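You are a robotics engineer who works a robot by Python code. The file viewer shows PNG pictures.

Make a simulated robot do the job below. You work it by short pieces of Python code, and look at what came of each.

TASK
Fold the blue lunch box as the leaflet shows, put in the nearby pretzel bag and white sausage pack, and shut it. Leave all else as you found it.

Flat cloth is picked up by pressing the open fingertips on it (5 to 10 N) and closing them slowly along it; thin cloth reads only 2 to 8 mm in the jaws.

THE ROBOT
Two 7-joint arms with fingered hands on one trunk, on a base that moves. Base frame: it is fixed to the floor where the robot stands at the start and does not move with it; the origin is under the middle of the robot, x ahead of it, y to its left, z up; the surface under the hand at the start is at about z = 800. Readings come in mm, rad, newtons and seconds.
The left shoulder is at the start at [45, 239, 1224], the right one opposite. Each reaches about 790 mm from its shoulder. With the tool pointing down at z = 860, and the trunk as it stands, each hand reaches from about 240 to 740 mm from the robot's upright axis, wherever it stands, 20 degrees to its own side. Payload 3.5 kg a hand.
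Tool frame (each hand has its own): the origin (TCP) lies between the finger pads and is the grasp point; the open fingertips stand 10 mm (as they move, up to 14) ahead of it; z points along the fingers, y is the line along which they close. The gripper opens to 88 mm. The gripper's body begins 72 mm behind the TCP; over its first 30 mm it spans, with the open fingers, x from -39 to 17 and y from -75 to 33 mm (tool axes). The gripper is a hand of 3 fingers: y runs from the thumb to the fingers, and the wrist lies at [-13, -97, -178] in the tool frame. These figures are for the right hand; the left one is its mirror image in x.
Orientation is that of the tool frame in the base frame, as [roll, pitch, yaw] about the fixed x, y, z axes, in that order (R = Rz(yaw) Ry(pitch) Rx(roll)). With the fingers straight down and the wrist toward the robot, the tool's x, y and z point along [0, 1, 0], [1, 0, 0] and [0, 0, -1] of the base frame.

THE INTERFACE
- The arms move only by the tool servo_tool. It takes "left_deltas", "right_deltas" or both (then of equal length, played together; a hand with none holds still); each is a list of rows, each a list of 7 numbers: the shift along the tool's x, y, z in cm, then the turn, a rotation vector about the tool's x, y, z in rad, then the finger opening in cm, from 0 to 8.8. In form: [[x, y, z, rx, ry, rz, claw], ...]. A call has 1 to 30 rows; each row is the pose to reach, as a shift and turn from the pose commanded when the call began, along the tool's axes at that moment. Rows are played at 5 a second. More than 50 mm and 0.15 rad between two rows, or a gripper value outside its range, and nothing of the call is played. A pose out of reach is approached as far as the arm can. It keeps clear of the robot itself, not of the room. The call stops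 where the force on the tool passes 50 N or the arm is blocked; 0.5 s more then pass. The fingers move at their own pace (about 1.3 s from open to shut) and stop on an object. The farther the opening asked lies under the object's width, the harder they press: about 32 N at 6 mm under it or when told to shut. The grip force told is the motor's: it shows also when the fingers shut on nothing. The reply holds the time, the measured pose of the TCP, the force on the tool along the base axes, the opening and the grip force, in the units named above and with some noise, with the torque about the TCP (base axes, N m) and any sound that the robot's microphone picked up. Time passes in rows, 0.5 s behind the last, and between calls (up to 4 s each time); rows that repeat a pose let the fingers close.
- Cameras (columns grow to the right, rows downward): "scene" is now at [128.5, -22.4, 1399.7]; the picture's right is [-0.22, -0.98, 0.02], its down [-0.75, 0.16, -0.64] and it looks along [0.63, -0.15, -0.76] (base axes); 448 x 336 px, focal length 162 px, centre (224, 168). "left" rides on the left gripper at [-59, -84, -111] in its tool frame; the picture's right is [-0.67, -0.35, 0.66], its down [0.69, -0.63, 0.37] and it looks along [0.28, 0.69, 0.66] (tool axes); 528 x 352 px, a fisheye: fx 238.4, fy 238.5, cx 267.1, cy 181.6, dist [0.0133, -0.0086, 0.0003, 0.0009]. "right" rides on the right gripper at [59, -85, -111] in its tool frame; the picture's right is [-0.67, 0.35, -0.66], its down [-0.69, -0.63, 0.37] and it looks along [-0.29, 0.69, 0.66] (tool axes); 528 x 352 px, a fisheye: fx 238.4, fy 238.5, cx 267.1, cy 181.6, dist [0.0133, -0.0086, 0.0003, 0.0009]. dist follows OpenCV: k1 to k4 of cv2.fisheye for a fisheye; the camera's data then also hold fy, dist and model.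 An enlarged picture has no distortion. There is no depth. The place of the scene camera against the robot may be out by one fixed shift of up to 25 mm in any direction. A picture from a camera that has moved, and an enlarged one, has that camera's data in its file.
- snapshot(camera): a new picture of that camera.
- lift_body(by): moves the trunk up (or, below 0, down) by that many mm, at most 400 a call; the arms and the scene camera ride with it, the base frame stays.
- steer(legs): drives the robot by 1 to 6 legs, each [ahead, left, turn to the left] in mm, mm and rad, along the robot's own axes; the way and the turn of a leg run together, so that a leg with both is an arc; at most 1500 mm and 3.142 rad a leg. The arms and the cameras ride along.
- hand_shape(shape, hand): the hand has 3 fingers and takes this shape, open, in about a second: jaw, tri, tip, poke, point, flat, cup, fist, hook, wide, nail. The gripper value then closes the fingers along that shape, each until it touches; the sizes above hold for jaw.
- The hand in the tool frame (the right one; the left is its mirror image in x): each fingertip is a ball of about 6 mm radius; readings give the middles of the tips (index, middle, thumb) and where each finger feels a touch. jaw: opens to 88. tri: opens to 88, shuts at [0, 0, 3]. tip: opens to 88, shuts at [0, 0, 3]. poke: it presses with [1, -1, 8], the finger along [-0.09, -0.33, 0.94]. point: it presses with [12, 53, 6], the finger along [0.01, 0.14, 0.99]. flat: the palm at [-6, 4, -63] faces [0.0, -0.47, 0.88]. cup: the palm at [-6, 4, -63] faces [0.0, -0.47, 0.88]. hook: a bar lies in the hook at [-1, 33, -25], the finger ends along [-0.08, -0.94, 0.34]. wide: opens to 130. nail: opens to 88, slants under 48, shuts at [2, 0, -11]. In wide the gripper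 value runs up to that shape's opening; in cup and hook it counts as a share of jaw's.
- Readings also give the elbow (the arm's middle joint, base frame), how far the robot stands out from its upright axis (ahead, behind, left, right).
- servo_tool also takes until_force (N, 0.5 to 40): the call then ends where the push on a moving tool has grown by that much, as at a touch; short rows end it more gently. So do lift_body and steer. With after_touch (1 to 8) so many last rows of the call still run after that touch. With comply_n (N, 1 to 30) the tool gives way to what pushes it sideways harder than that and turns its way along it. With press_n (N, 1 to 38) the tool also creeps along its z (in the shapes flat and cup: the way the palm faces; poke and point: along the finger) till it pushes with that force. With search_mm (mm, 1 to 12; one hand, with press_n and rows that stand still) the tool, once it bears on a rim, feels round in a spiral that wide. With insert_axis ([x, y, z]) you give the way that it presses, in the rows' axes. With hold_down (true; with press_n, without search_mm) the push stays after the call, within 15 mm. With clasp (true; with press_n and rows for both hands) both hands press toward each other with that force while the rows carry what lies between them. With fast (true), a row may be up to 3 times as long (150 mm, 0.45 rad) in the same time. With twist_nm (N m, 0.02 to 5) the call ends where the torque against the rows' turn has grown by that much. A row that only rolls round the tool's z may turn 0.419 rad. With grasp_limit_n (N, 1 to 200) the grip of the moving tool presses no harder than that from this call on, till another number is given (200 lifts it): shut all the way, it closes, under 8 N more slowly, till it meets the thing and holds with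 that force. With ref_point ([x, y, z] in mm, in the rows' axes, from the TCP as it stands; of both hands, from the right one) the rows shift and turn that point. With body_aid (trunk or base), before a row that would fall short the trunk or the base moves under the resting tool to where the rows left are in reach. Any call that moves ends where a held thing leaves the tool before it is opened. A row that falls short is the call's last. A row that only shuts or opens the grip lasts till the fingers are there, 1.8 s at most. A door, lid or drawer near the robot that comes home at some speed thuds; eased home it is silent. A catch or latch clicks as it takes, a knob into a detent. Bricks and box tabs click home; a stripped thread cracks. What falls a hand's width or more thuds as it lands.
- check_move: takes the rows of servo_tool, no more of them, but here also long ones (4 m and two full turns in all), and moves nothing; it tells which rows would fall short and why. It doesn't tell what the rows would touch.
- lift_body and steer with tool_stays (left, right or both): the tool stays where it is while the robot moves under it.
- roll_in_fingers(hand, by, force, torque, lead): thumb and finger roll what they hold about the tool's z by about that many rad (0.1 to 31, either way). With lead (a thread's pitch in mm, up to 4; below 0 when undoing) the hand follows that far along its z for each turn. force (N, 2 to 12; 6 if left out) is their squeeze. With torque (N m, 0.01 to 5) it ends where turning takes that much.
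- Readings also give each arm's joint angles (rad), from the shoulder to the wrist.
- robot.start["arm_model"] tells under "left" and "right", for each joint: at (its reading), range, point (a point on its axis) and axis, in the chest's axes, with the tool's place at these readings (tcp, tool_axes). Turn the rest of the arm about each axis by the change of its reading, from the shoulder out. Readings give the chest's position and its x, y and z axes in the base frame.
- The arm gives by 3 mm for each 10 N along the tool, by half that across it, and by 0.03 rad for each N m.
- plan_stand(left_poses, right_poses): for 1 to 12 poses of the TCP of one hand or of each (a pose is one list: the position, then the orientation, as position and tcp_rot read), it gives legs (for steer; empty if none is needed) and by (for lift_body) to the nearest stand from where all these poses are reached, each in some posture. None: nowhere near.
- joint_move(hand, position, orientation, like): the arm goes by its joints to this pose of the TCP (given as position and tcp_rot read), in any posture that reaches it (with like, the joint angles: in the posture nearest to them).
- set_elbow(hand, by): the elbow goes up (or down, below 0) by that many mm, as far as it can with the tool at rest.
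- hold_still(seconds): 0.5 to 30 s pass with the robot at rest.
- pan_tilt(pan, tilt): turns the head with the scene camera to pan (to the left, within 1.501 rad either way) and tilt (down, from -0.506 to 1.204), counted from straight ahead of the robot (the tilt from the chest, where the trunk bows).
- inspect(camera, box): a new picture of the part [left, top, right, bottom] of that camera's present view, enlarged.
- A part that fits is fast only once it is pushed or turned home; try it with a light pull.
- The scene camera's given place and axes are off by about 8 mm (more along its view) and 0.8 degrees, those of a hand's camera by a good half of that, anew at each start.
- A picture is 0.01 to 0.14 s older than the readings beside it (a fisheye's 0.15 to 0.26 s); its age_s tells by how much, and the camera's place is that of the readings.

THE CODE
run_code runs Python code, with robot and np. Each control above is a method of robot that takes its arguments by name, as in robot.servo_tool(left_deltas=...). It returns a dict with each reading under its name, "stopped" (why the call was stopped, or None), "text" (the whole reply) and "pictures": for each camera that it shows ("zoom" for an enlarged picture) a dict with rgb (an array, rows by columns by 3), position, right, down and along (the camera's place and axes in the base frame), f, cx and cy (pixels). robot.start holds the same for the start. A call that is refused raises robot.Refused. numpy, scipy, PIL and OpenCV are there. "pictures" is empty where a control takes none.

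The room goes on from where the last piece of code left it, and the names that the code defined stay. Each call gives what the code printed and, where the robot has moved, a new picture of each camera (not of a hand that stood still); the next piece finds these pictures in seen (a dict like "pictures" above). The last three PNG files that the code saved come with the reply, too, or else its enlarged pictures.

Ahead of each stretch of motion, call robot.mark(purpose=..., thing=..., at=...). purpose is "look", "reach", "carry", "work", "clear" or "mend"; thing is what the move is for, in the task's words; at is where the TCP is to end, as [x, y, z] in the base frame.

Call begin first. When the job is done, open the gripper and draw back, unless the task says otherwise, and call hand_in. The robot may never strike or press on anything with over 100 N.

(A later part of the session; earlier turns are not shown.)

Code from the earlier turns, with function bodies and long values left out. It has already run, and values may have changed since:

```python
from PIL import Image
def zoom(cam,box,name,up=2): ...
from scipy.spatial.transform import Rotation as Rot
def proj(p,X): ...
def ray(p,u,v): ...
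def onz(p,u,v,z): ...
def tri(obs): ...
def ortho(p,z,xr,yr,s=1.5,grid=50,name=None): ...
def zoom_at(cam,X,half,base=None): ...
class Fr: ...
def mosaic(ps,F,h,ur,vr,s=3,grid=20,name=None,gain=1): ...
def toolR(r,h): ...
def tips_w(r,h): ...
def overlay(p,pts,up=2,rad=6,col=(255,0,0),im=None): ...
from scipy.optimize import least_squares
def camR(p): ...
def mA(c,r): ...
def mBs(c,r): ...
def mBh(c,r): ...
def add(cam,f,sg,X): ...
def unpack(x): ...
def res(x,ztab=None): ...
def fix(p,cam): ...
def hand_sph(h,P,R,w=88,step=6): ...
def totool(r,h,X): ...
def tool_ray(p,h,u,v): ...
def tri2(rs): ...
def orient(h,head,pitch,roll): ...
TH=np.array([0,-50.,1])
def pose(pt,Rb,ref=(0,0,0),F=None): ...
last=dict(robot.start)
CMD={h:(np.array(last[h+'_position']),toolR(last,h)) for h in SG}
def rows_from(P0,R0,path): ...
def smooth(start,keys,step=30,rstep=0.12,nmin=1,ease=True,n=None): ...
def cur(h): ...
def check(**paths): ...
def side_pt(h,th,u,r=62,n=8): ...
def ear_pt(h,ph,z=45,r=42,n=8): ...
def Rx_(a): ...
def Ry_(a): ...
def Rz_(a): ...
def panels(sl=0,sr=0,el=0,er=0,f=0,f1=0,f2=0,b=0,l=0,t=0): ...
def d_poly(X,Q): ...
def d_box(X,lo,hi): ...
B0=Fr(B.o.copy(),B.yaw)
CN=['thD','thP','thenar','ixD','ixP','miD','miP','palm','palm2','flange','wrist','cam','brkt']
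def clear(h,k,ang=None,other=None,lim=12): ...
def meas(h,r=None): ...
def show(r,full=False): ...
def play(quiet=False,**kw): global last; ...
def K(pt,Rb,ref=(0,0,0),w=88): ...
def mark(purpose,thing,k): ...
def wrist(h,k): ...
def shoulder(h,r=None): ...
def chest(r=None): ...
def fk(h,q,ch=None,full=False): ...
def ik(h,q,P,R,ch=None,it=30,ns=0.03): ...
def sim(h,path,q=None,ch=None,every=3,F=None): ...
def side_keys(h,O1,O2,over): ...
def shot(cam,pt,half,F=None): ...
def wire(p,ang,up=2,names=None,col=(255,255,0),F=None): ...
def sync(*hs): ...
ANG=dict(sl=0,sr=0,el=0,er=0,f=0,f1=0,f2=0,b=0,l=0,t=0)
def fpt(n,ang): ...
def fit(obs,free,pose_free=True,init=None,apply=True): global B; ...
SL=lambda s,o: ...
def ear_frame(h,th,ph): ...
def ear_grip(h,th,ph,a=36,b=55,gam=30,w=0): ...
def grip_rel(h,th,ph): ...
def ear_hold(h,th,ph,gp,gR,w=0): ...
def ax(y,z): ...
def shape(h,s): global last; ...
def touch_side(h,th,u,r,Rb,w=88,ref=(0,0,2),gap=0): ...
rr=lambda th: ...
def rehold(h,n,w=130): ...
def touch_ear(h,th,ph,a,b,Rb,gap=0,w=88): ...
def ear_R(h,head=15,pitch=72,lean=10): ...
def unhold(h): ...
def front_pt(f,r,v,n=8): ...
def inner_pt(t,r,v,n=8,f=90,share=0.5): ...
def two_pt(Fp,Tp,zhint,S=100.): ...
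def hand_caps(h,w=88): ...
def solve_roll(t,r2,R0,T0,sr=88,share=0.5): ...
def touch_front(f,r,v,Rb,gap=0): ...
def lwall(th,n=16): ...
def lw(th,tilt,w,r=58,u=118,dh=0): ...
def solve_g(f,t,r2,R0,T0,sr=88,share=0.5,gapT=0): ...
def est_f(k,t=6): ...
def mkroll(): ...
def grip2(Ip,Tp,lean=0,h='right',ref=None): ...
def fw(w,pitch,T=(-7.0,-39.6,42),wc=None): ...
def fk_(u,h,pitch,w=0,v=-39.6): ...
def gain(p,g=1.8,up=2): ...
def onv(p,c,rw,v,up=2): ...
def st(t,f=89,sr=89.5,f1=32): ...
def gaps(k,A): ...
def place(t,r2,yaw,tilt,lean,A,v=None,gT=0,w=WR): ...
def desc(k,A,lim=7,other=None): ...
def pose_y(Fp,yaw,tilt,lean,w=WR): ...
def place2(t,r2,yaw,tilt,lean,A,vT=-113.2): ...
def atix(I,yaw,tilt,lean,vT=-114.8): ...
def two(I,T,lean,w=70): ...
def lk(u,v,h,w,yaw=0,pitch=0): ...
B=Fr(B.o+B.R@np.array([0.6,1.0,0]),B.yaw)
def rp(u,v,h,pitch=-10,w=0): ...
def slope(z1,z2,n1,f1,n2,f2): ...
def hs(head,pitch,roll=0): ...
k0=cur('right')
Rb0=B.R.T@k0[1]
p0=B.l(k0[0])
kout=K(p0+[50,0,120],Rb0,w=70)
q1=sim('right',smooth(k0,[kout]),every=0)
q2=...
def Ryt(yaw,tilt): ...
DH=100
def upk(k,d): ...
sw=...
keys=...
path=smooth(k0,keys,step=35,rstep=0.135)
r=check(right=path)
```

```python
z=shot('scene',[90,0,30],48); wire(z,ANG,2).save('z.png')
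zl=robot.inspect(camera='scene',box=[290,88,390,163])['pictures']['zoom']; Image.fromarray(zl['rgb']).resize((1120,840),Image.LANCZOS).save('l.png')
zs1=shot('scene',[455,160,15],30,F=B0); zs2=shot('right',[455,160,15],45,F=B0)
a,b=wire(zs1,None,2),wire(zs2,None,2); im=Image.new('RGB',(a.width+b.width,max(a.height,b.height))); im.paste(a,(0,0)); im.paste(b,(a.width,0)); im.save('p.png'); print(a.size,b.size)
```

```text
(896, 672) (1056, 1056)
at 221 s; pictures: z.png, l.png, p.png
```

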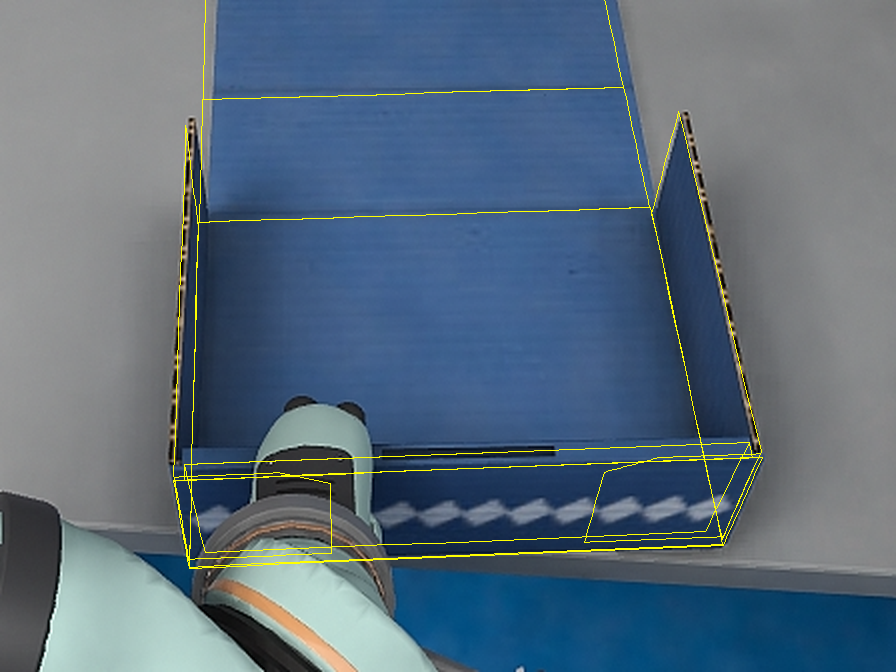

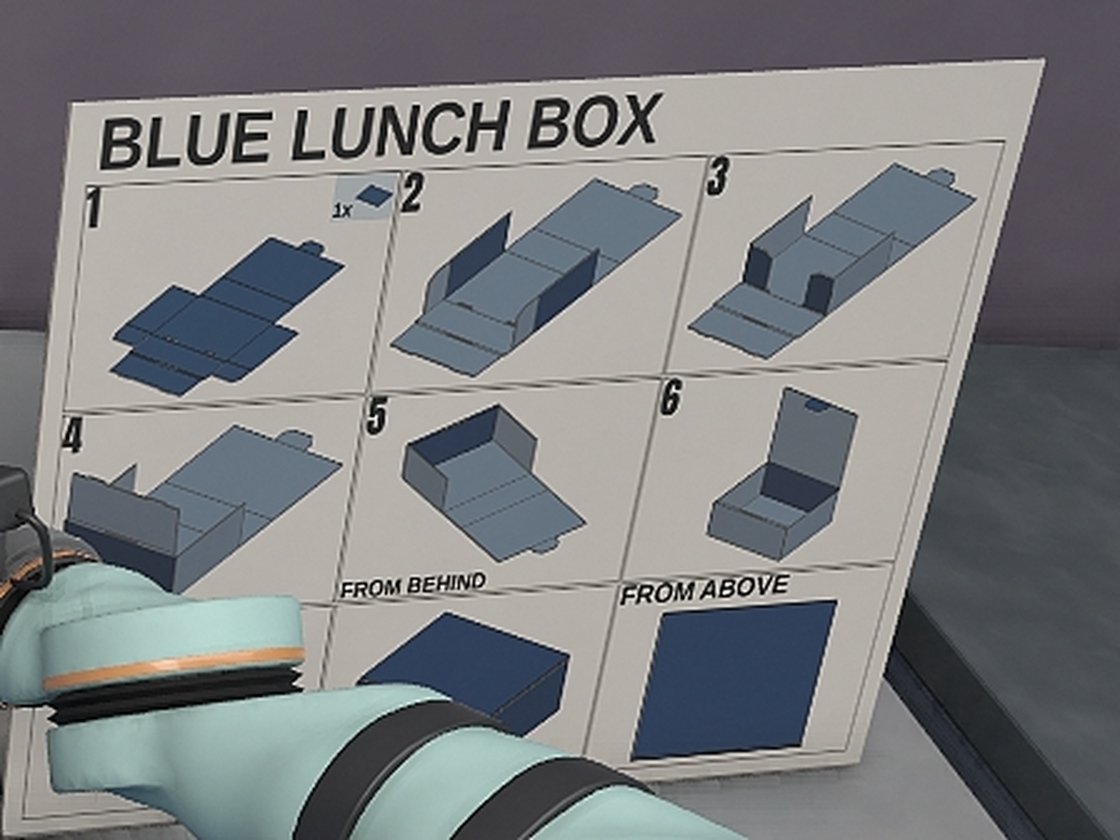

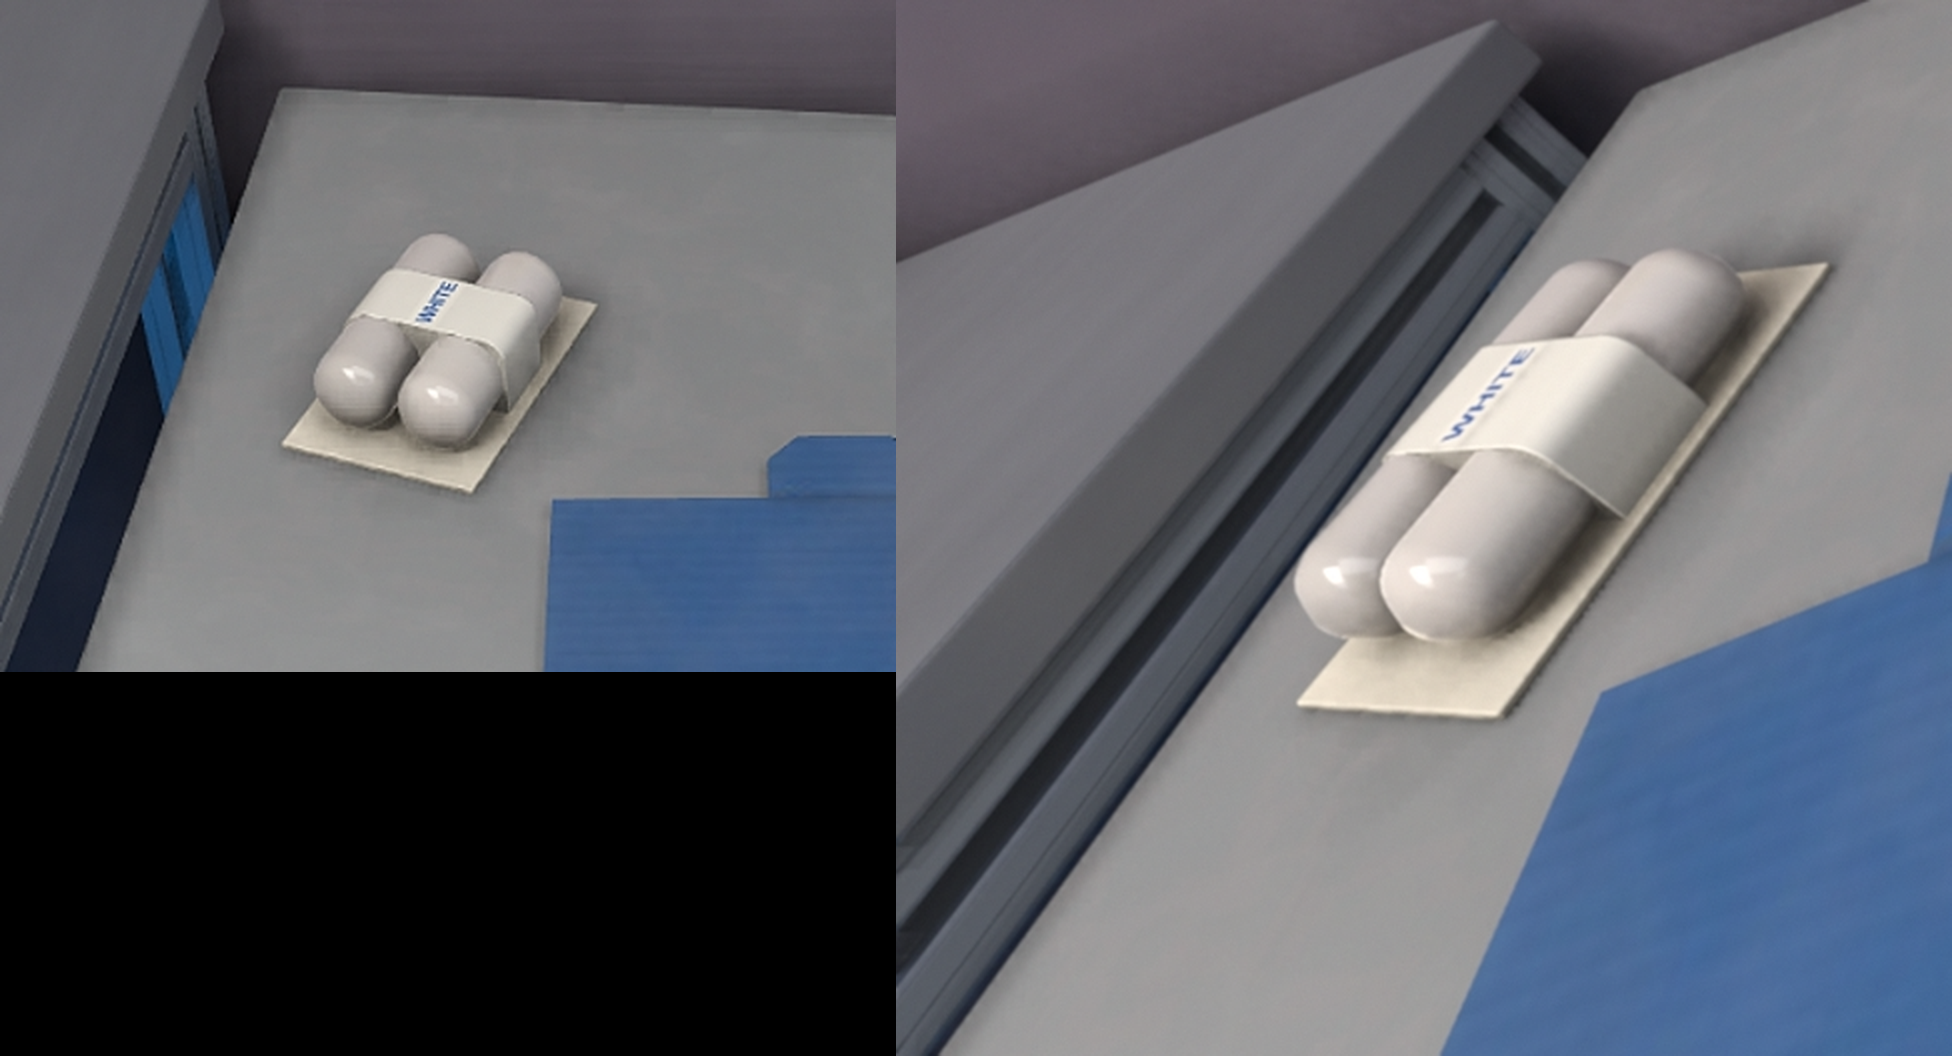

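```python
for n,a,b in (('NL',(283,445),(402,704)),('NR',(473,491),(607,716)),('FR',(598,305),(933,263)),('bandNR',(507,411),(727,517)),('bandFR',(541,365),(810,405)),('bandTNL',(356,316),(494,455)),('bandTFL',(392,269),(585,347)),('W',(423,320),(552,437)),('E',(448,284),(628,354)),('lidFL',(553,501),(706,692))):
    X,e=tri([(zs1,a[0]/2,a[1]/2),(zs2,b[0]/2,b[1]/2)]); print(n,B0.l(X).round(1),np.round(e,1),' on table:',B0.l(onz(zs1,a[0]/2,a[1]/2,B0.o[2])).round(1),B0.l(onz(zs2,b[0]/2,b[1]/2,B0.o[2])).round(1))
obs=[(z,191,119,2,('sideL',2)),(z,686,112,2,('sideR',2)),(z,173,464,2,('sideL',3)),(z,758,455,2,('sideR',3)),(zs1,553,501,2,('lid',2)),(zs2,706,692,2,('lid',2))]
fit(obs,['sl','sr'])
sw=[K([280,-92,28],hs(58,22),TH),K([262,-92,110],hs(64,24),TH),K([184,-92,205],hs(78,30),TH),K([65,-92,145],hs(80,35),TH)]
pp=smooth(cur('right'),[upk(k,DH) for k in sw],step=35)
r=check(right=pp); sim('right',pp,every=2)
print(B.l(meas('left')[0]),B.l(CMD['left'][0]))
```

```text
NL [408.9 217.7  -1.4] [0.6 0.6]  on table: [406.3 216.9   0. ] [408.4 216.1   0. ]
NR [388.  141.1  -1.8] [0.1 0.1]  on table: [385.7 140.6   0. ] [386.5 138.4   0. ]
FR [507.7 107.6  -1.2] [0.5 0.5]  on table: [505.3 107.3   0. ] [507.  106.5   0. ]
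bandNR [434.4 134.6   0. ] [0.2 0.2]  on table: [434.1 134.6   0. ] [434.8 134.9   0. ]
bandFR [464.  125.2   0.5] [0.4 0.4]  on table: [464.  125.2   0. ] [465.2 126.5   0. ]
bandTNL [452.1 193.7  28.4] [0.7 0.7]  on table: [489.2 203.8   0. ] [489.8 252.2   0. ]
bandTFL [481.9 184.6  29.8] [0.8 0.8]  on table: [522.2 194.8   0. ] [526.5 245.3   0. ]
W [445.8 166.2  32.7] [0.6 0.6]  on table: [489.  176.5   0. ] [488.8 230.1   0. ]
E [470.2 160.4  31.8] [0.2 0.2]  on table: [514.  170.2   0. ] [515.1 220.8   0. ]
lidFL [384.6 110.4  -0.8] [0.7 0.7]  on table: [382.6 110.    0. ] [384.8 110.2   0. ]
res [0.9 0.3 0.8 0.7 0.6 1.3]
origin in B0 [-38.41 -41.73   0.  ] yaw 5.38 {'sl': np.float64(89.5), 'sr': np.float64(90.4)}
every row is in reach
right fingertips at the last pose, as now bent (base frame): [[545.0, -258.0, 1050.0], [544.0, -265.0, 1038.0], [453.0, -229.0, 1047.0]]
0 [ 0.79  0.82 -0.83  0.99 -0.09 -0.06  2.62] elbow [-110. -317.  277.] err 0.0 0.00
2 [ 0.84  0.86 -0.91  1.09  0.12 -0.15  2.53] elbow [-103. -323.  294.] err 0.0 0.00
4 [ 1.03  1.1  -1.16  1.33  0.44 -0.18  2.46] elbow [ -98. -359.  369.] err 0.0 0.00
6 [ 1.34  1.31 -1.5   1.54  0.71 -0.11  2.32] elbow [-110. -380.  452.] err 0.0 0.00
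8 [ 1.46  1.44 -1.63  1.73  0.82 -0.11  2.22] elbow [-132. -397.  483.] err 0.0 0.00
10 [ 1.16  1.53 -1.32  1.97  0.69 -0.28  2.31] elbow [-164. -425.  459.] err 0.0 0.00
12 [ 0.86  1.55 -1.1   2.1   0.51 -0.37  2.43] elbow [-185. -440.  433.] err 0.0 0.00
[ 3.17 53.7  14.23] [ 3.17 53.7  14.23]
at 221 s; pictures: scene
```

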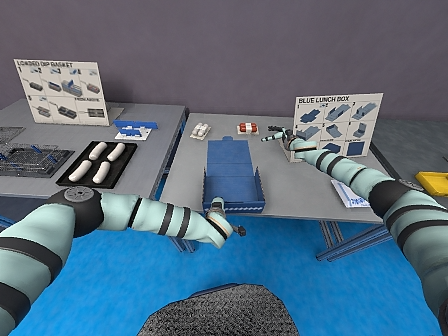

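```python
PK=np.array([458.3,162.6,16.]); PKyaw=-15.6
def pk_R(yaw,lean,tilt=0):
    """y along yaw; lean>0: the fingers point along yaw-90 (wrist toward the robot)"""
    a=np.radians(yaw); y=np.array([np.cos(a),np.sin(a),0]); d=np.array([np.sin(a),-np.cos(a),0]); l=np.radians(lean)
    Rb=ax(y,d*np.sin(l)+np.array([0,0,-np.cos(l)]))
    return Rb@Rot.from_rotvec([np.radians(tilt),0,0]).as_matrix()
def p6(k): return [*map(float,k[0]),*map(float,Rot.from_matrix(k[1]).as_euler('xyz'))]
for lean in (15,30,45):
    P,R=pose(PK,pk_R(PKyaw+90,lean),F=B0)
    r=robot.plan_stand(left_poses=[p6((P,R))]); print(lean,r['text'])
print(last['text'])
```

```text
15 legs: [[225.0, -150.0, 0.0], [0.0, 0.0, -0.262]]
by: -200.0
30 legs: [[225.0, -225.0, 0.0]]
by: -200.0
45 legs: [[225.0, -150.0, 0.0]]
by: -200.0
time_s: 221.0
left_position: [416.9, -71.7, 816.9]
left_tcp_rot: [2.969, 0.0, 1.415]
left_ft_force: [-5.2, 2.2, 18.0]
left_wrist_torque: [-0.12, -0.15, -0.03]
left_width: 10.6
left_grasp_force: 12.3
left_shape: wide
left_fingertips: [[-4.5, 8.4, 2.8], [9.1, 9.8, 2.7], [0.5, -7.9, 1.0]]
left_touch: [[-4.2, 4.6, 2.0], [9.3, 5.5, 2.5], [0.0, -4.9, 1.5]]
left_joint angles: [1.3, 0.215, -1.808, 1.613, 0.761, -1.562, 2.442]
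left_elbow: [324.9, 211.3, 1114.1]
right_position: [688.6, -347.2, 935.9]
right_tcp_rot: [-3.127, -1.181, 0.842]
right_ft_force: [-0.9, -0.2, 0.1]
right_wrist_torque: [0.0, 0.02, -0.01]
right_width: 87.4
right_grasp_force: 0.1
right_shape: wide
right_fingertips: [[5.7, 47.9, 2.7], [-9.3, 48.9, 4.1], [0.3, -48.8, 1.0]]
right_joint angles: [0.782, 0.883, -0.857, 0.997, -0.147, -0.002, 2.697]
right_elbow: [235.0, -429.3, 1091.5]
left joints allow a turn about the tool's z of: [2.967, -1.047]
right joints allow a turn about the tool's z of: [0.524, -0.698]
trunk travel left (down, up): [-299.0, 156.0]
robot x, y, heading: [-0.7, 4.5, 0.003]
stands out: [738.0, 230.0, 301.0, 503.0]
chest position: [-10.1, -0.3, 1221.4]
chest axes: [[0.9978, 0.0, -0.066], [0.0, 1.0, 0.0007], [0.066, -0.0007, 0.9978]]
head pan, tilt: [-0.218, 0.801]
at 221 s; pictures: scene
```

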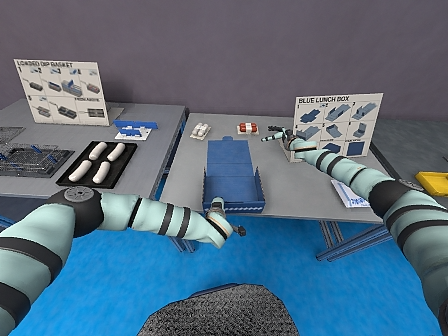

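```python
kr=upk(cur('right'),-100); mark('reach','lid of the blue lunch box',kr)
last=robot.lift_body(by=-100,tool_stays='left'); show(last); sync('left','right')
print(last['chest position'],last['chest axes'],last['right_joint angles'],last['left_joint angles'],last['trunk travel left (down, up)'],last['stands out'])
```

```text
t 223.1 stopped: None
  | left_touch: [[-3.2, 4.9, 1.9], [8.8, 4.9, 2.1], [-0.4, -4.9, 2.3]]
  left tcp [ 3.39 53.64 14.33] F [-6.61  1.14 16.3 ] w 10.8 g 11.8 tips [[12.2, 49.3, 13.0], [11.6, 62.6, 13.4], [-5.1, 52.9, 12.0]]
  right tcp [ 320.16 -169.07   36.23] F [-0.14 -0.33 -0.2 ] w 87.4 g 0.0 tips [[363.7, -189.5, 40.1], [362.3, -193.7, 25.7], [278.7, -143.3, 36.5]]
[23.3, -1.1, 1119.1] [[0.9847, 0.0002, -0.1745], [0.0, 1.0, 0.0008], [0.1745, -0.0008, 0.9847]] [0.675, 0.93, -0.578, 1.239, 0.651, -0.157, 1.847] [1.51, 0.346, -1.613, 1.962, 1.066, -1.934, 2.541] [-198.0, 256.0] [738.0, 230.0, 308.0, 525.0]
at 223 s; pictures: scene, right
```

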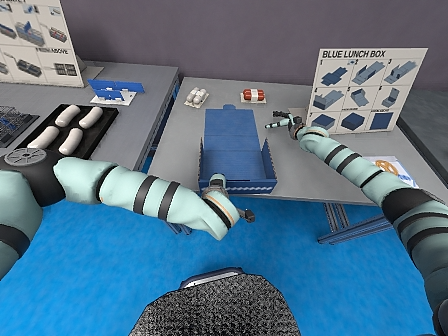

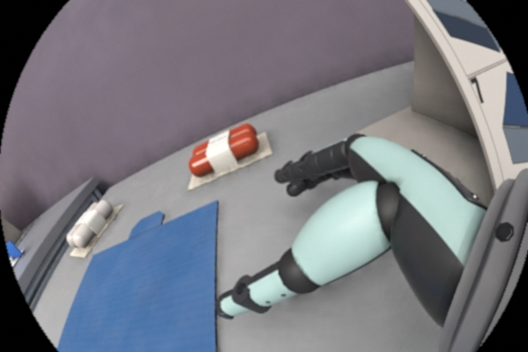

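```python
Bold=B; B1=Fr(B.w([24,0,0]),B.yaw)
kl0=cur('left'); pl0=B.l(kl0[0]); Rl0=B.R.T@kl0[1]
def ltip(du,ang,dh=0,dv=0):
    o=np.array([-1.6,0,-1.6]); R=Ry_(-ang); return (Bold.w(o+R@(pl0-o)+[du,dv,dh]),Bold.R@R@Rl0,0)
lp=smooth(kl0,[ltip(15,2),ltip(24,11,1.5)],n=8)
B=B1
kpre=K([276,-131,28],hs(58,22),TH); print(clear('right',kpre,ANG,lim=25),np.linalg.norm(wrist('right',kpre)-shoulder('right')).round())
rp=smooth(cur('right'),[kpre],n=8)
r=check(left=lp,right=rp)
if 'every row is in reach' in r['text']:
    mark('work','blue lunch box (tip the tray to lift the lid edge)',lp[-1])
    play(left=lp,right=rp,grasp_limit_n=24)
    z1=shot('scene',[230,0,30],75); z2=shot('right',[330,-60,40],150)
    wire(z1,None,2).save('z1.png'); gain(z2,1.2,1.6).save('z2.png')
```

```text
table:miD 14 533.0
every row is in reach
left fingertips at the last pose, as now bent (base frame): [[444.0, -80.0, 812.0], [447.0, -67.0, 813.0], [428.0, -73.0, 808.0]]
right fingertips at the last pose, as now bent (base frame): [[751.0, -368.0, 833.0], [748.0, -372.0, 819.0], [676.0, -305.0, 828.0]]
t 225.8 stopped: None
  | left_touch: [[-4.1, 3.6, 1.8], [8.8, 4.9, 2.4], [0.7, -6.0, 2.4]]
  | left joints allow a turn about the tool's z of: [2.967, -0.873]
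  | right joints allow a turn about the tool's z of: [1.571, -0.873]
  left tcp [-1.63 54.35 13.83] F [-4.53  1.41 14.4 ] w 7.4 g 24.0 tips [[5.5, 50.5, 14.9], [6.1, 63.9, 15.1], [-9.3, 54.8, 9.1]]
  right tcp [ 318.12 -156.23   27.33] F [ 0.59  0.11 -0.4 ] w 87.4 g 0.1 tips [[361.2, -177.6, 31.8], [359.8, -181.9, 17.4], [277.3, -129.5, 27.0]]
at 226 s; pictures: scene, right, left, z1.png, z2.png
```

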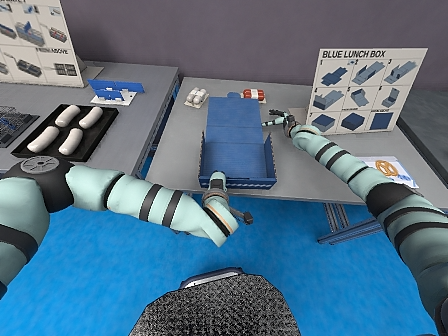

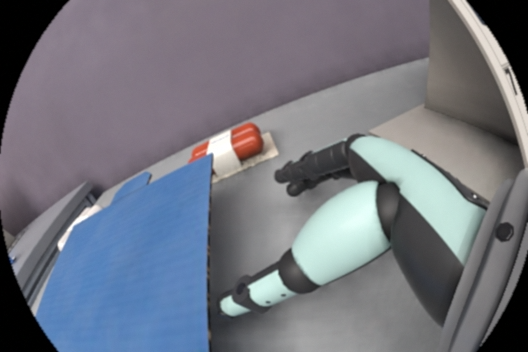

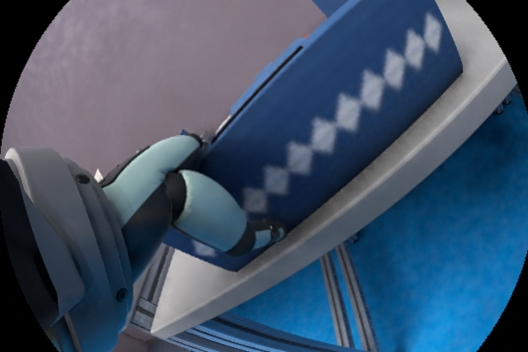

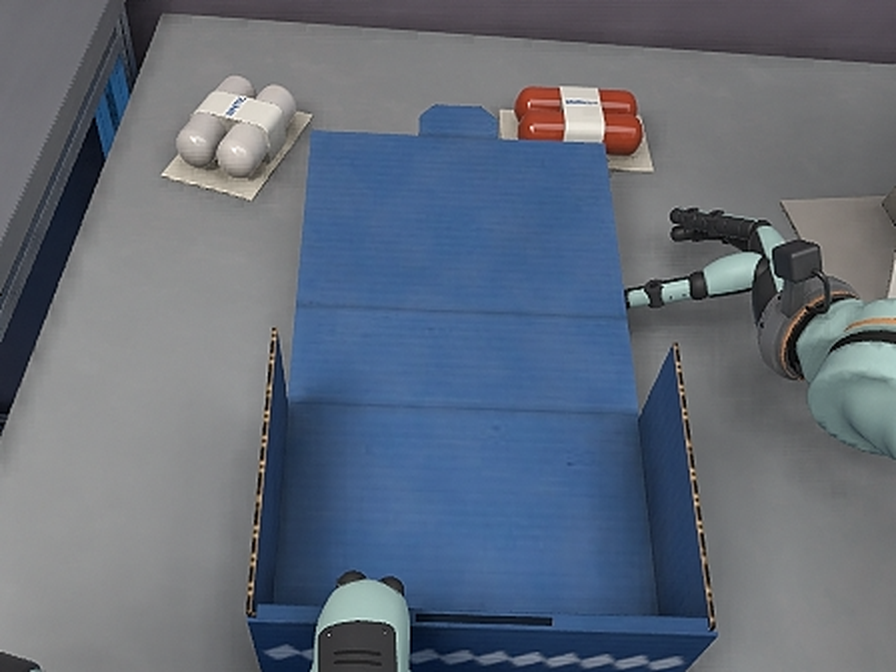

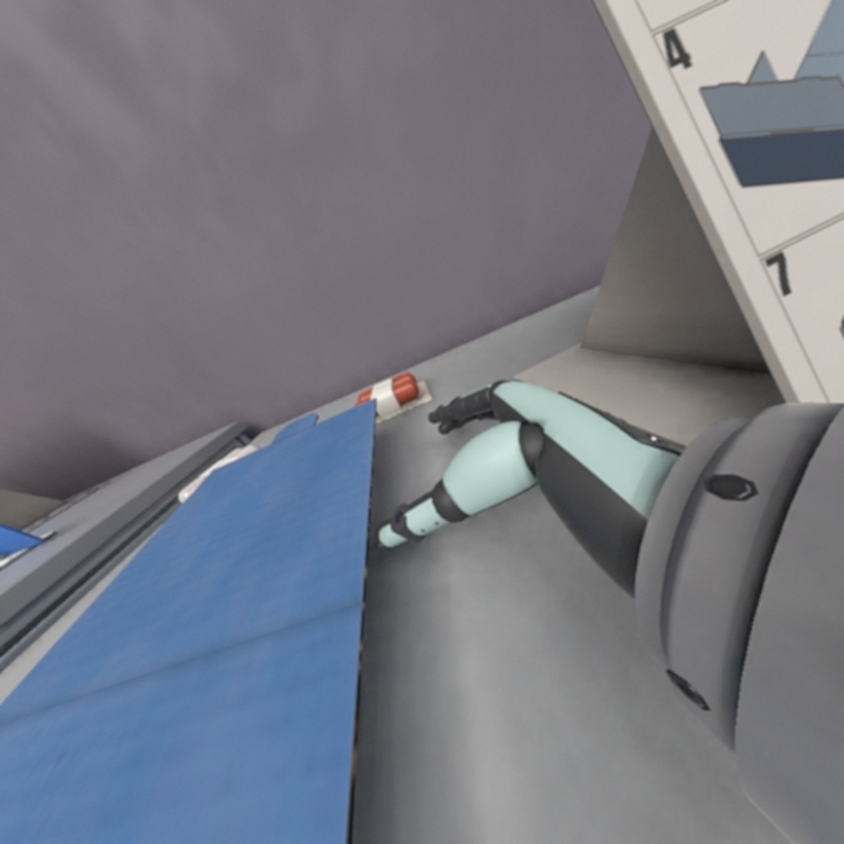

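```python
for n,a,b in (('corner',(605,143),(376,401)),('crease',(627,319),(363,601))):
    X,e=tri([(z1,a[0]/2,a[1]/2),(z2,b[0]/2,b[1]/1.6) if 0 else (z2,b[0]/1.6,b[1]/1.6)]); print(n,B.l(X).round(1),np.round(e,1))
print(onv(z1,637,413,-111.5),onv(z1,289,401,111.5))
for n,a in (('NR',(250,199)),('NL',(162,176)),('FR',(313,114))): print(n,B0.l(onz(z1,a[0]/2,a[1]/2,B0.o[2]-1.5)).round(1))
def lidpts(b,l):
    Q=panels(**{**ANG,'b':b,'l':l})['lid']; return Q[0][[0,2]].round(),Q[1][[0,2]].round()
def onlid(b,l,s,off=8,v=-92):
    """point s from the lid crease, off outside the lid"""
    a=np.radians(b); c=np.radians(b+l); return np.array([178+80*np.cos(a)+s*np.cos(c)+off*np.sin(c),v,80*np.sin(a)+s*np.sin(c)-off*np.cos(c)])
for b,l,s,hd,pt in ((15,0,35,58,22),(35,0,50,60,22),(60,0,70,66,24),(80,5,95,76,28),(88,25,110,80,32),(90,50,120,80,35),(90,70,125,80,35)):
    k=K(onlid(b,l,s),hs(hd,pt),TH); A={**ANG,'b':b,'l':l}
    print(b,l,onlid(b,l,s).round(),lidpts(b,l),clear('right',k,A,lim=14,other=ltip(24,0)),'|| L',clear('left',(*ltip(24,0)[:2],8),{**A},lim=25).split('inner')[-1])
```

```text
corner [ 425.  -128.2   45.8] [1. 1.]
crease [ 250.6 -121.8   29.3] [0.3 0.3]
[ 157.66 -111.5    37.22] [262.74 111.5  -67.02]
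NR [385.6 143.   -1.5]
NL [406.1 216.5  -1.5]
FR [507.5 107.8  -1.5]
15 0 [291. -92.  22.] (array([255.,  21.]), array([425.,  66.])) table:miD 8, lid:thP -6 || L :palm -9
35 0 [289. -92.  68.] (array([244.,  46.]), array([388., 147.])) lid:thP -6 || L :palm -9
60 0 [260. -92. 126.] (array([218.,  69.]), array([306., 222.])) lid:thP -2 || L :palm -9
80 5 [208. -92. 173.] (array([192.,  79.]), array([207., 254.])) lid:thD 1 || L :palm -9
88 25 [145. -92. 184.] (array([181.,  80.]), array([112., 242.])) lid:thD 1 || L :palm -9
90 50 [ 91. -92. 163.] (array([178.,  80.]), array([ 43., 193.])) lid:thD 1 || L :palm -9
90 70 [ 63. -92. 130.] (array([178.,  80.]), array([ 13., 140.])) lid:thD 1 || L :palm -9
at 226 s; pictures: none, as the robot has not moved
```

```python
def fit2(obs,free,init,F0=None):
    F0=F0 or B; a0={**ANG,'tip':0,'roll':0,**init}
    def mk(x):
        a=dict(a0); a.update(dict(zip(free,x[3:]))); F=Fr(F0.o+F0.R@[x[0],x[1],0],F0.yaw+np.radians(x[2])); return F,a
    def pt(F,a,n):
        g={k:v for k,v in a.items() if k not in('tip','roll')}; o=np.array([-1.6,0,-1.6])
        return F.w(o+Rx_(a['roll'])@Ry_(-a['tip'])@(fpt(n,g)-o))
    def f(x):
        F,a=mk(x); o=[]
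        for p,c,rw,up,n in obs:
            e=pt(F,a,n)-p['position']; o+=list((e/np.linalg.norm(e)-ray(p,c/up,rw/up))*np.linalg.norm(e))
        return np.concatenate([o,x[:3]*0.01,(x[3:]-[a0[k] for k in free])*0.003])
    s=least_squares(f,np.array([0,0,0]+[a0[k] for k in free],float)); F,a=mk(s.x)
    print('res',np.linalg.norm(s.fun[:3*len(obs)].reshape(-1,3),axis=1).round(1),'shift',s.x[:3].round(1),{k:round(float(a[k]),1) for k in free}); return F,a
obs=[(z1,274,329,2,('sideL',2)),(z1,677,344,2,('sideR',2)),(z1,250,612,2,('sideL',3)),(z1,713,626,2,('sideR',3)),(z1,605,143,2,('lid',1)),(z1,312,131,2,('lid',2)),(z2,376,401,1.6,('lid',1)),(z1,627,319,2,('lid',0)),(z2,363,601,1.6,('lid',0))]
F,a=fit2(obs,['tip','b','l'],{'tip':9}); B=F
ent=[K([288,-135,14],hs(58,22,-7),TH),K([290,-89,12],hs(60,21,-7),TH)]
for k in ent: print(clear('right',k,None,lim=25),np.linalg.norm(wrist('right',k)-shoulder('right')).round())
SW=[]
for b,l,s,hd,pt,ro in ((18,0,40,64,17,-4),(35,0,52,72,10,0),(58,2,70,78,12,0),(78,7,92,80,20,0),(88,25,110,82,28,0),(90,50,120,82,33,0),(90,68,125,82,35,0)):
    k=K(onlid(b,l,s,v=-88),hs(hd,pt,ro),TH); A={**ANG,'b':b,'l':l}; SW.append(k)
    print(b,l,onlid(b,l,s).round(),clear('right',k,A,lim=14,other=ltip(24,0)),np.linalg.norm(wrist('right',k)-shoulder('right')).round())
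X,rs,ids=hand_sph('left',*ltip(24,0)[:2],8,step=3)
for l in (50,60,70,75):
    Q=panels(**{**ANG,'b':90,'l':l}); print(l,[(n,round((d_poly(B.l(X),Q[n])-rs).min())) for n in('lid','tongue')])
pp=smooth(cur('right'),ent+SW,step=28); print(len(pp)); check(right=pp); sim('right',pp,every=3)
```

```text
res [1.8 1.5 0.8 1.5 1.  0.4 1.2 0.4 2.5] shift [-3.5 -0.6 -2.2] {'tip': 7.1, 'b': -0.7, 'l': -1.2}
table:thD 9 542.0
table:flange 5 546.0
18 0 [295. -92.  29.] lid:thP -7 554.0
35 0 [291. -92.  69.] lid:thP -1 559.0
58 2 [262. -92. 124.] lid:thD 1 528.0
78 7 [211. -92. 169.] lid:thD 1 467.0
88 25 [145. -92. 184.] lid:thD 1 402.0
90 50 [ 91. -92. 163.] lid:thD 1 350.0
90 68 [ 65. -92. 134.] lid:thD 1 330.0
50 [('lid', 86), ('tongue', 91)]
60 [('lid', 57), ('tongue', 59)]
70 [('lid', 27), ('tongue', 33)]
75 [('lid', 14), ('tongue', 19)]
18
every row is in reach
right fingertips at the last pose, as now bent (base frame): [[561.0, -256.0, 937.0], [560.0, -263.0, 925.0], [469.0, -227.0, 934.0]]
0 [ 0.76  0.85 -0.62  1.04  0.6  -0.03  1.76] elbow [-106. -331.  154.] err 0.0 0.00
3 [ 0.86  0.79 -0.75  0.92  0.61  0.12  1.73] elbow [ -85. -303.  159.] err 0.0 0.00
6 [ 1.09  1.   -1.21  0.98  0.65  0.39  2.05] elbow [ -62. -327.  230.] err 0.0 0.00
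9 [ 1.17  1.28 -1.27  1.41  0.73  0.17  2.11] elbow [ -85. -380.  294.] err 0.0 0.00
12 [ 1.16  1.5  -1.21  1.8   0.85 -0.1   2.09] elbow [-125. -419.  335.] err 0.0 0.00
15 [ 0.82  1.59 -0.88  2.09  0.7  -0.35  2.26] elbow [-163. -445.  326.] err 0.0 0.00
17 [ 0.65  1.56 -0.76  2.15  0.6  -0.42  2.31] elbow [-173. -451.  307.] err 0.0 0.00
at 226 s; pictures: scene
```

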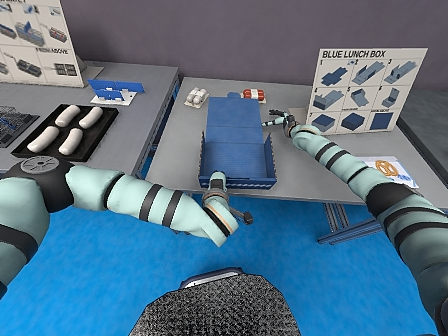

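```python
ent=[K([286,-134,20],hs(58,23,-5),TH),K([290,-89,19],hs(60,22,-5),TH)]
for k in ent: print(clear('right',k,None,lim=25))
r1=smooth(cur('right'),[ent[0]],n=2,ease=False)+smooth(ent[0],[ent[1]],n=4,ease=False)
r2=smooth(ent[1],SW[:3],step=16)
l1=smooth(cur('left'),[ltip(24,14.5,1.8)],n=2,ease=False); l1+=[l1[-1]]*4
l2=smooth(l1[-1],[ltip(24,-2.5,-0.3)],n=5)
print(len(r1),len(r2))
lp=l1+l2; rp=r1+r2; lp+=[lp[-1]]*(len(rp)-len(lp))
r=check(left=lp,right=rp)
if 'every row is in reach' in r['text']:
    mark('work','back wall and lid of the blue lunch box',rp[-1])
    play(left=lp,right=rp)
    z1=shot('scene',[200,0,80],85); wire(z1,{**ANG,'b':58,'l':2},2).save('z1.png')
```

```text
table:miD 14
table:miD 13
6 8
every row is in reach
left fingertips at the last pose, as now bent (base frame): [[447.0, -80.0, 809.0], [450.0, -68.0, 809.0], [431.0, -73.0, 808.0]]
right fingertips at the last pose, as now bent (base frame): [[751.0, -306.0, 930.0], [751.0, -309.0, 916.0], [661.0, -269.0, 925.0]]
t 229.0 stopped: None
  | left_touch: [[-3.6, 2.6, 1.9], [9.6, 3.3, 0.2], [0.1, -6.9, 1.5]]
  | right_touch: [-, -, [6.3, -51.1, -20.3]]
  | left joints allow a turn about the tool's z of: [1.396, -0.524]
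  | right joints allow a turn about the tool's z of: [0.524, -0.873]
  left tcp [ 5.16 55.93 13.13] F [-6.67 -1.78 15.8 ] w 8.4 g 23.6 tips [[12.1, 52.5, 10.8], [11.3, 65.8, 13.2], [-4.1, 55.2, 11.3]]
  right tcp [307.95 -95.64 122.43] F [ 1.68 -0.65  0.4 ] w 81.1 g 0.0 tips [[355.5, -102.1, 127.7], [356.2, -104.1, 112.7], [260.0, -83.4, 123.5]]
at 229 s; pictures: scene, right, left, z1.png
```

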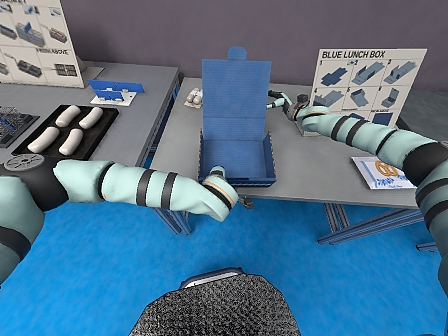

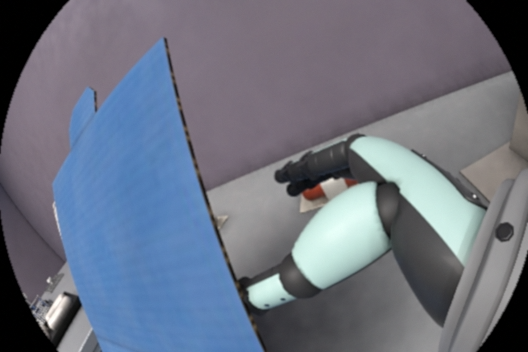

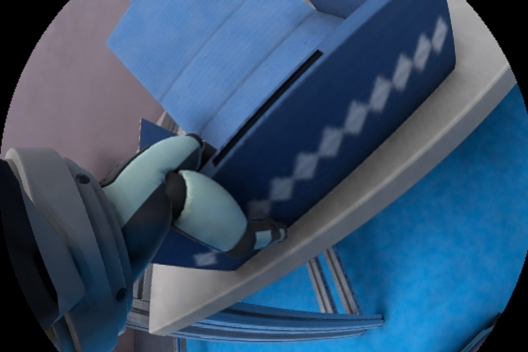

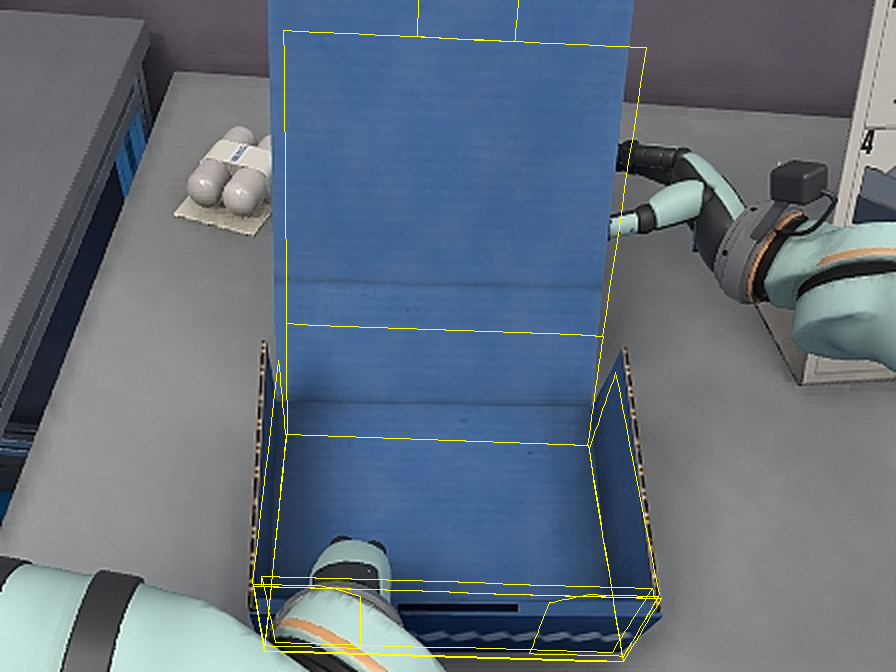

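```python
pr=fix(seen['right'],'right'); ps=fix(seen['scene'],'scene')
obs=[(z1,264,342,2,('sideL',2)),(z1,627,349,2,('sideR',2)),(z1,251,606,2,('sideL',3)),(z1,660,616,2,('sideR',3)),(z1,275,281,2,('lid',3)),(z1,604,287,2,('lid',0)),(pr,165,38,1,('lid',1)),(pr,53,184,1,('lid',2)),(ps,202,59,1,('lid',2)),(ps,271.5,62,1,('lid',1))]
F,a=fit2(obs,['tip','roll','b','l'],{'tip':9,'b':50})
z2=shot('left',[0,50,50],120); gain(z2,1.5,1.6).save('z2.png')
z3=shot('scene',[0,50,60],40); gain(z3,1.3,2).save('z3.png')
print(last['left_wrist_torque'],last['left_ft_force'])
```

```text
res [1.  0.6 2.3 1.6 0.8 2.1 0.4 0.5 0.7 1.8] shift [3.  1.  1.4] {'tip': 12.2, 'roll': 0.0, 'b': 38.1, 'l': 5.1}
[-0.05, -0.09, -0.07] [-6.9, -0.3, 15.8]
at 230 s; pictures: z2.png, z3.png
```

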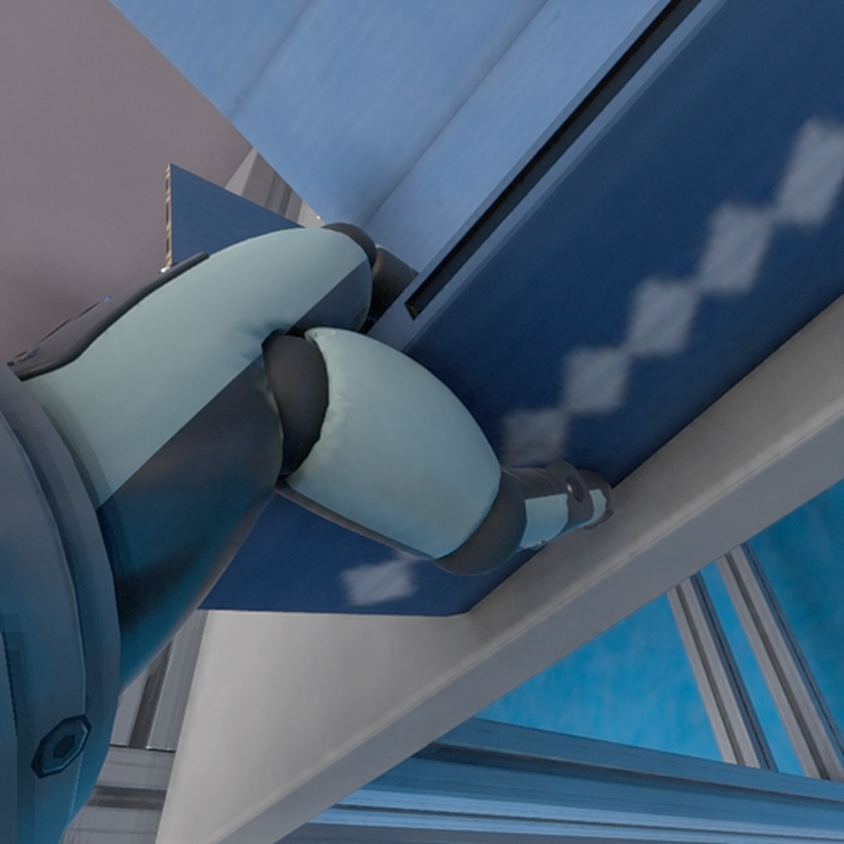

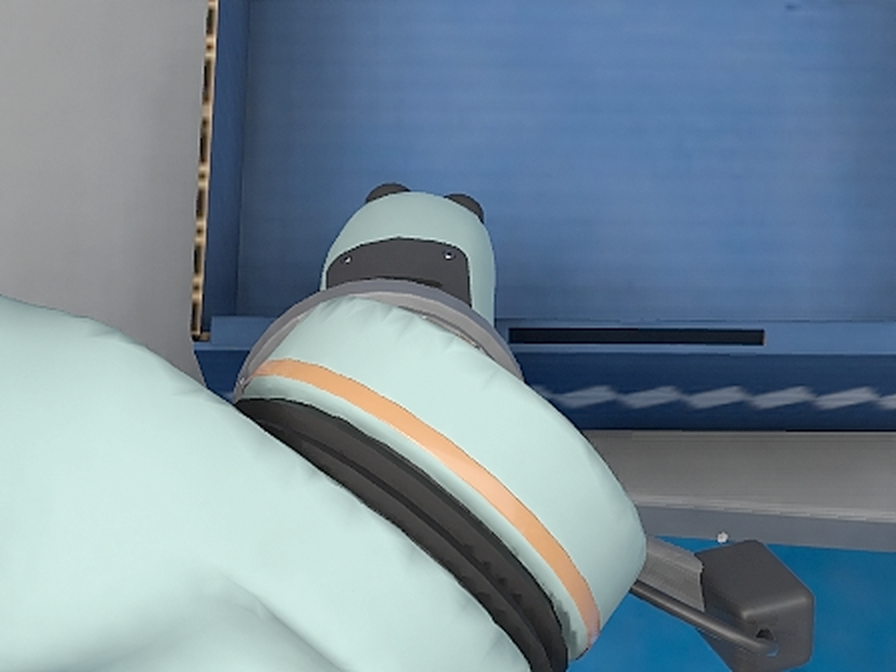

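```python
B=F
SW2=[]
for b,l,s,hd,pt in ((76,8,92,80,20),(88,25,110,82,28),(90,45,120,82,32),(90,58,124,82,34)):
    SW2.append(K(onlid(b,l,s,v=-86),hs(hd,pt),TH))
klf=ltip(25,-13.5,-0.3,1)
X,rs,ids=hand_sph('left',*klf[:2],8,step=3)
for l in (50,58,65):
    Q=panels(**{**ANG,'b':90,'l':l}); print(l,[(n,round((d_poly(B.l(X),Q[n])-rs).min())) for n in('lid','tongue')])
print(clear('right',SW2[-1],None,other=(*klf[:2],8),lim=60))
rp=smooth(cur('right'),SW2,step=18); lp=smooth(cur('left'),[klf],n=5); lp+=[lp[-1]]*(len(rp)-len(lp)); print(len(rp))
r=check(left=lp,right=rp)
if 'every row is in reach' in r['text']:
    mark('work','back wall and lid of the blue lunch box',rp[-1])
    play(left=lp,right=rp)
    z1=shot('scene',[100,0,100],85); wire(z1,{**ANG,'b':90,'l':58},2).save('z1.png')
```

```text
50 [('lid', 58), ('tongue', 54)]
58 [('lid', 37), ('tongue', 34)]
65 [('lid', 23), ('tongue', 16)]

14
every row is in reach
left fingertips at the last pose, as now bent (base frame): [[449.0, -80.0, 806.0], [452.0, -67.0, 807.0], [434.0, -74.0, 808.0]]
right fingertips at the last pose, as now bent (base frame): [[580.0, -253.0, 955.0], [578.0, -260.0, 943.0], [486.0, -225.0, 952.0]]
t 233.0 stopped: None
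  | left_touch: [[-5.9, 2.0, 2.0], [9.4, 3.0, 1.2], [-0.1, -7.0, 1.0]]
  | right_touch: [-, -, [-2.8, -46.4, 7.8]]
  | left joints allow a turn about the tool's z of: [2.967, -0.698]
  | right joints allow a turn about the tool's z of: [2.094, -6.283]
  left tcp [ 6.71 54.37 12.33] F [-2.15  2.64 17.  ] w 7.7 g 24.2 tips [[11.8, 48.9, 9.6], [12.2, 62.8, 11.2], [-2.7, 53.8, 12.3]]
  right tcp [124.4  -91.56 150.13] F [ 1.19 -0.38  1.5 ] w 90.6 g 0.1 tips [[172.6, -92.9, 153.6], [172.6, -100.2, 140.3], [82.5, -83.0, 150.7]]
at 233 s; pictures: scene, right, left, z1.png
```

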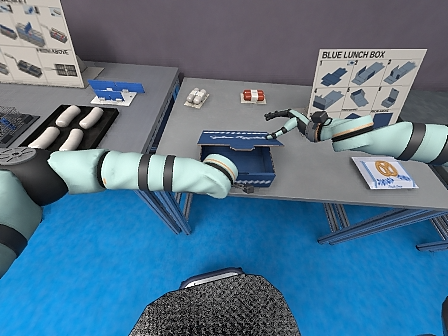

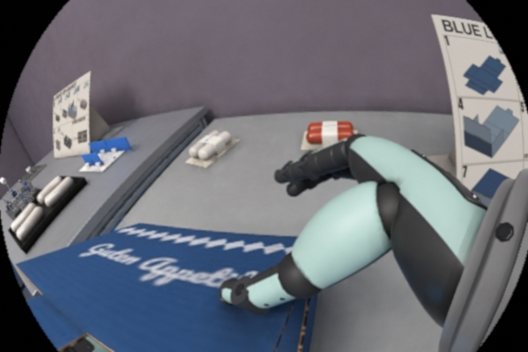

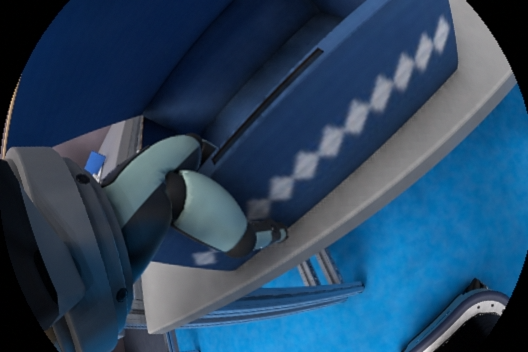

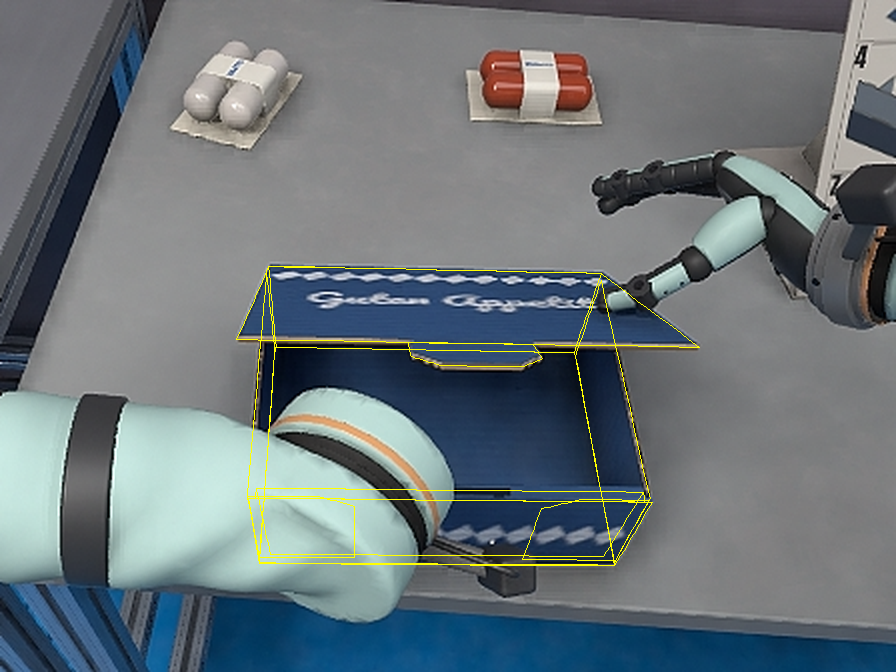

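```python
zb=shot('scene',[90,-585,10],45,F=B0); wire(zb,None,2.5).save('zb.png')
m=mosaic([zb],B0,0,(-20,220),(-720,-450),s=3.5,grid=20,name='mb.png')
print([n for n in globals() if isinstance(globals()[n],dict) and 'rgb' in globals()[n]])
print(robot.start['pictures'].keys(), zb['position'])
```

```text
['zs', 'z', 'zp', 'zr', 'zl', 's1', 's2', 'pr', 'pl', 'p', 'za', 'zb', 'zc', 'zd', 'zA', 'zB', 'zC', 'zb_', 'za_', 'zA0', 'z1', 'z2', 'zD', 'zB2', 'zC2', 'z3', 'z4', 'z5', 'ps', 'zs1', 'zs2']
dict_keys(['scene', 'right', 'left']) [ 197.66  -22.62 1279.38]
at 233 s; pictures: zb.png, mb.png
```

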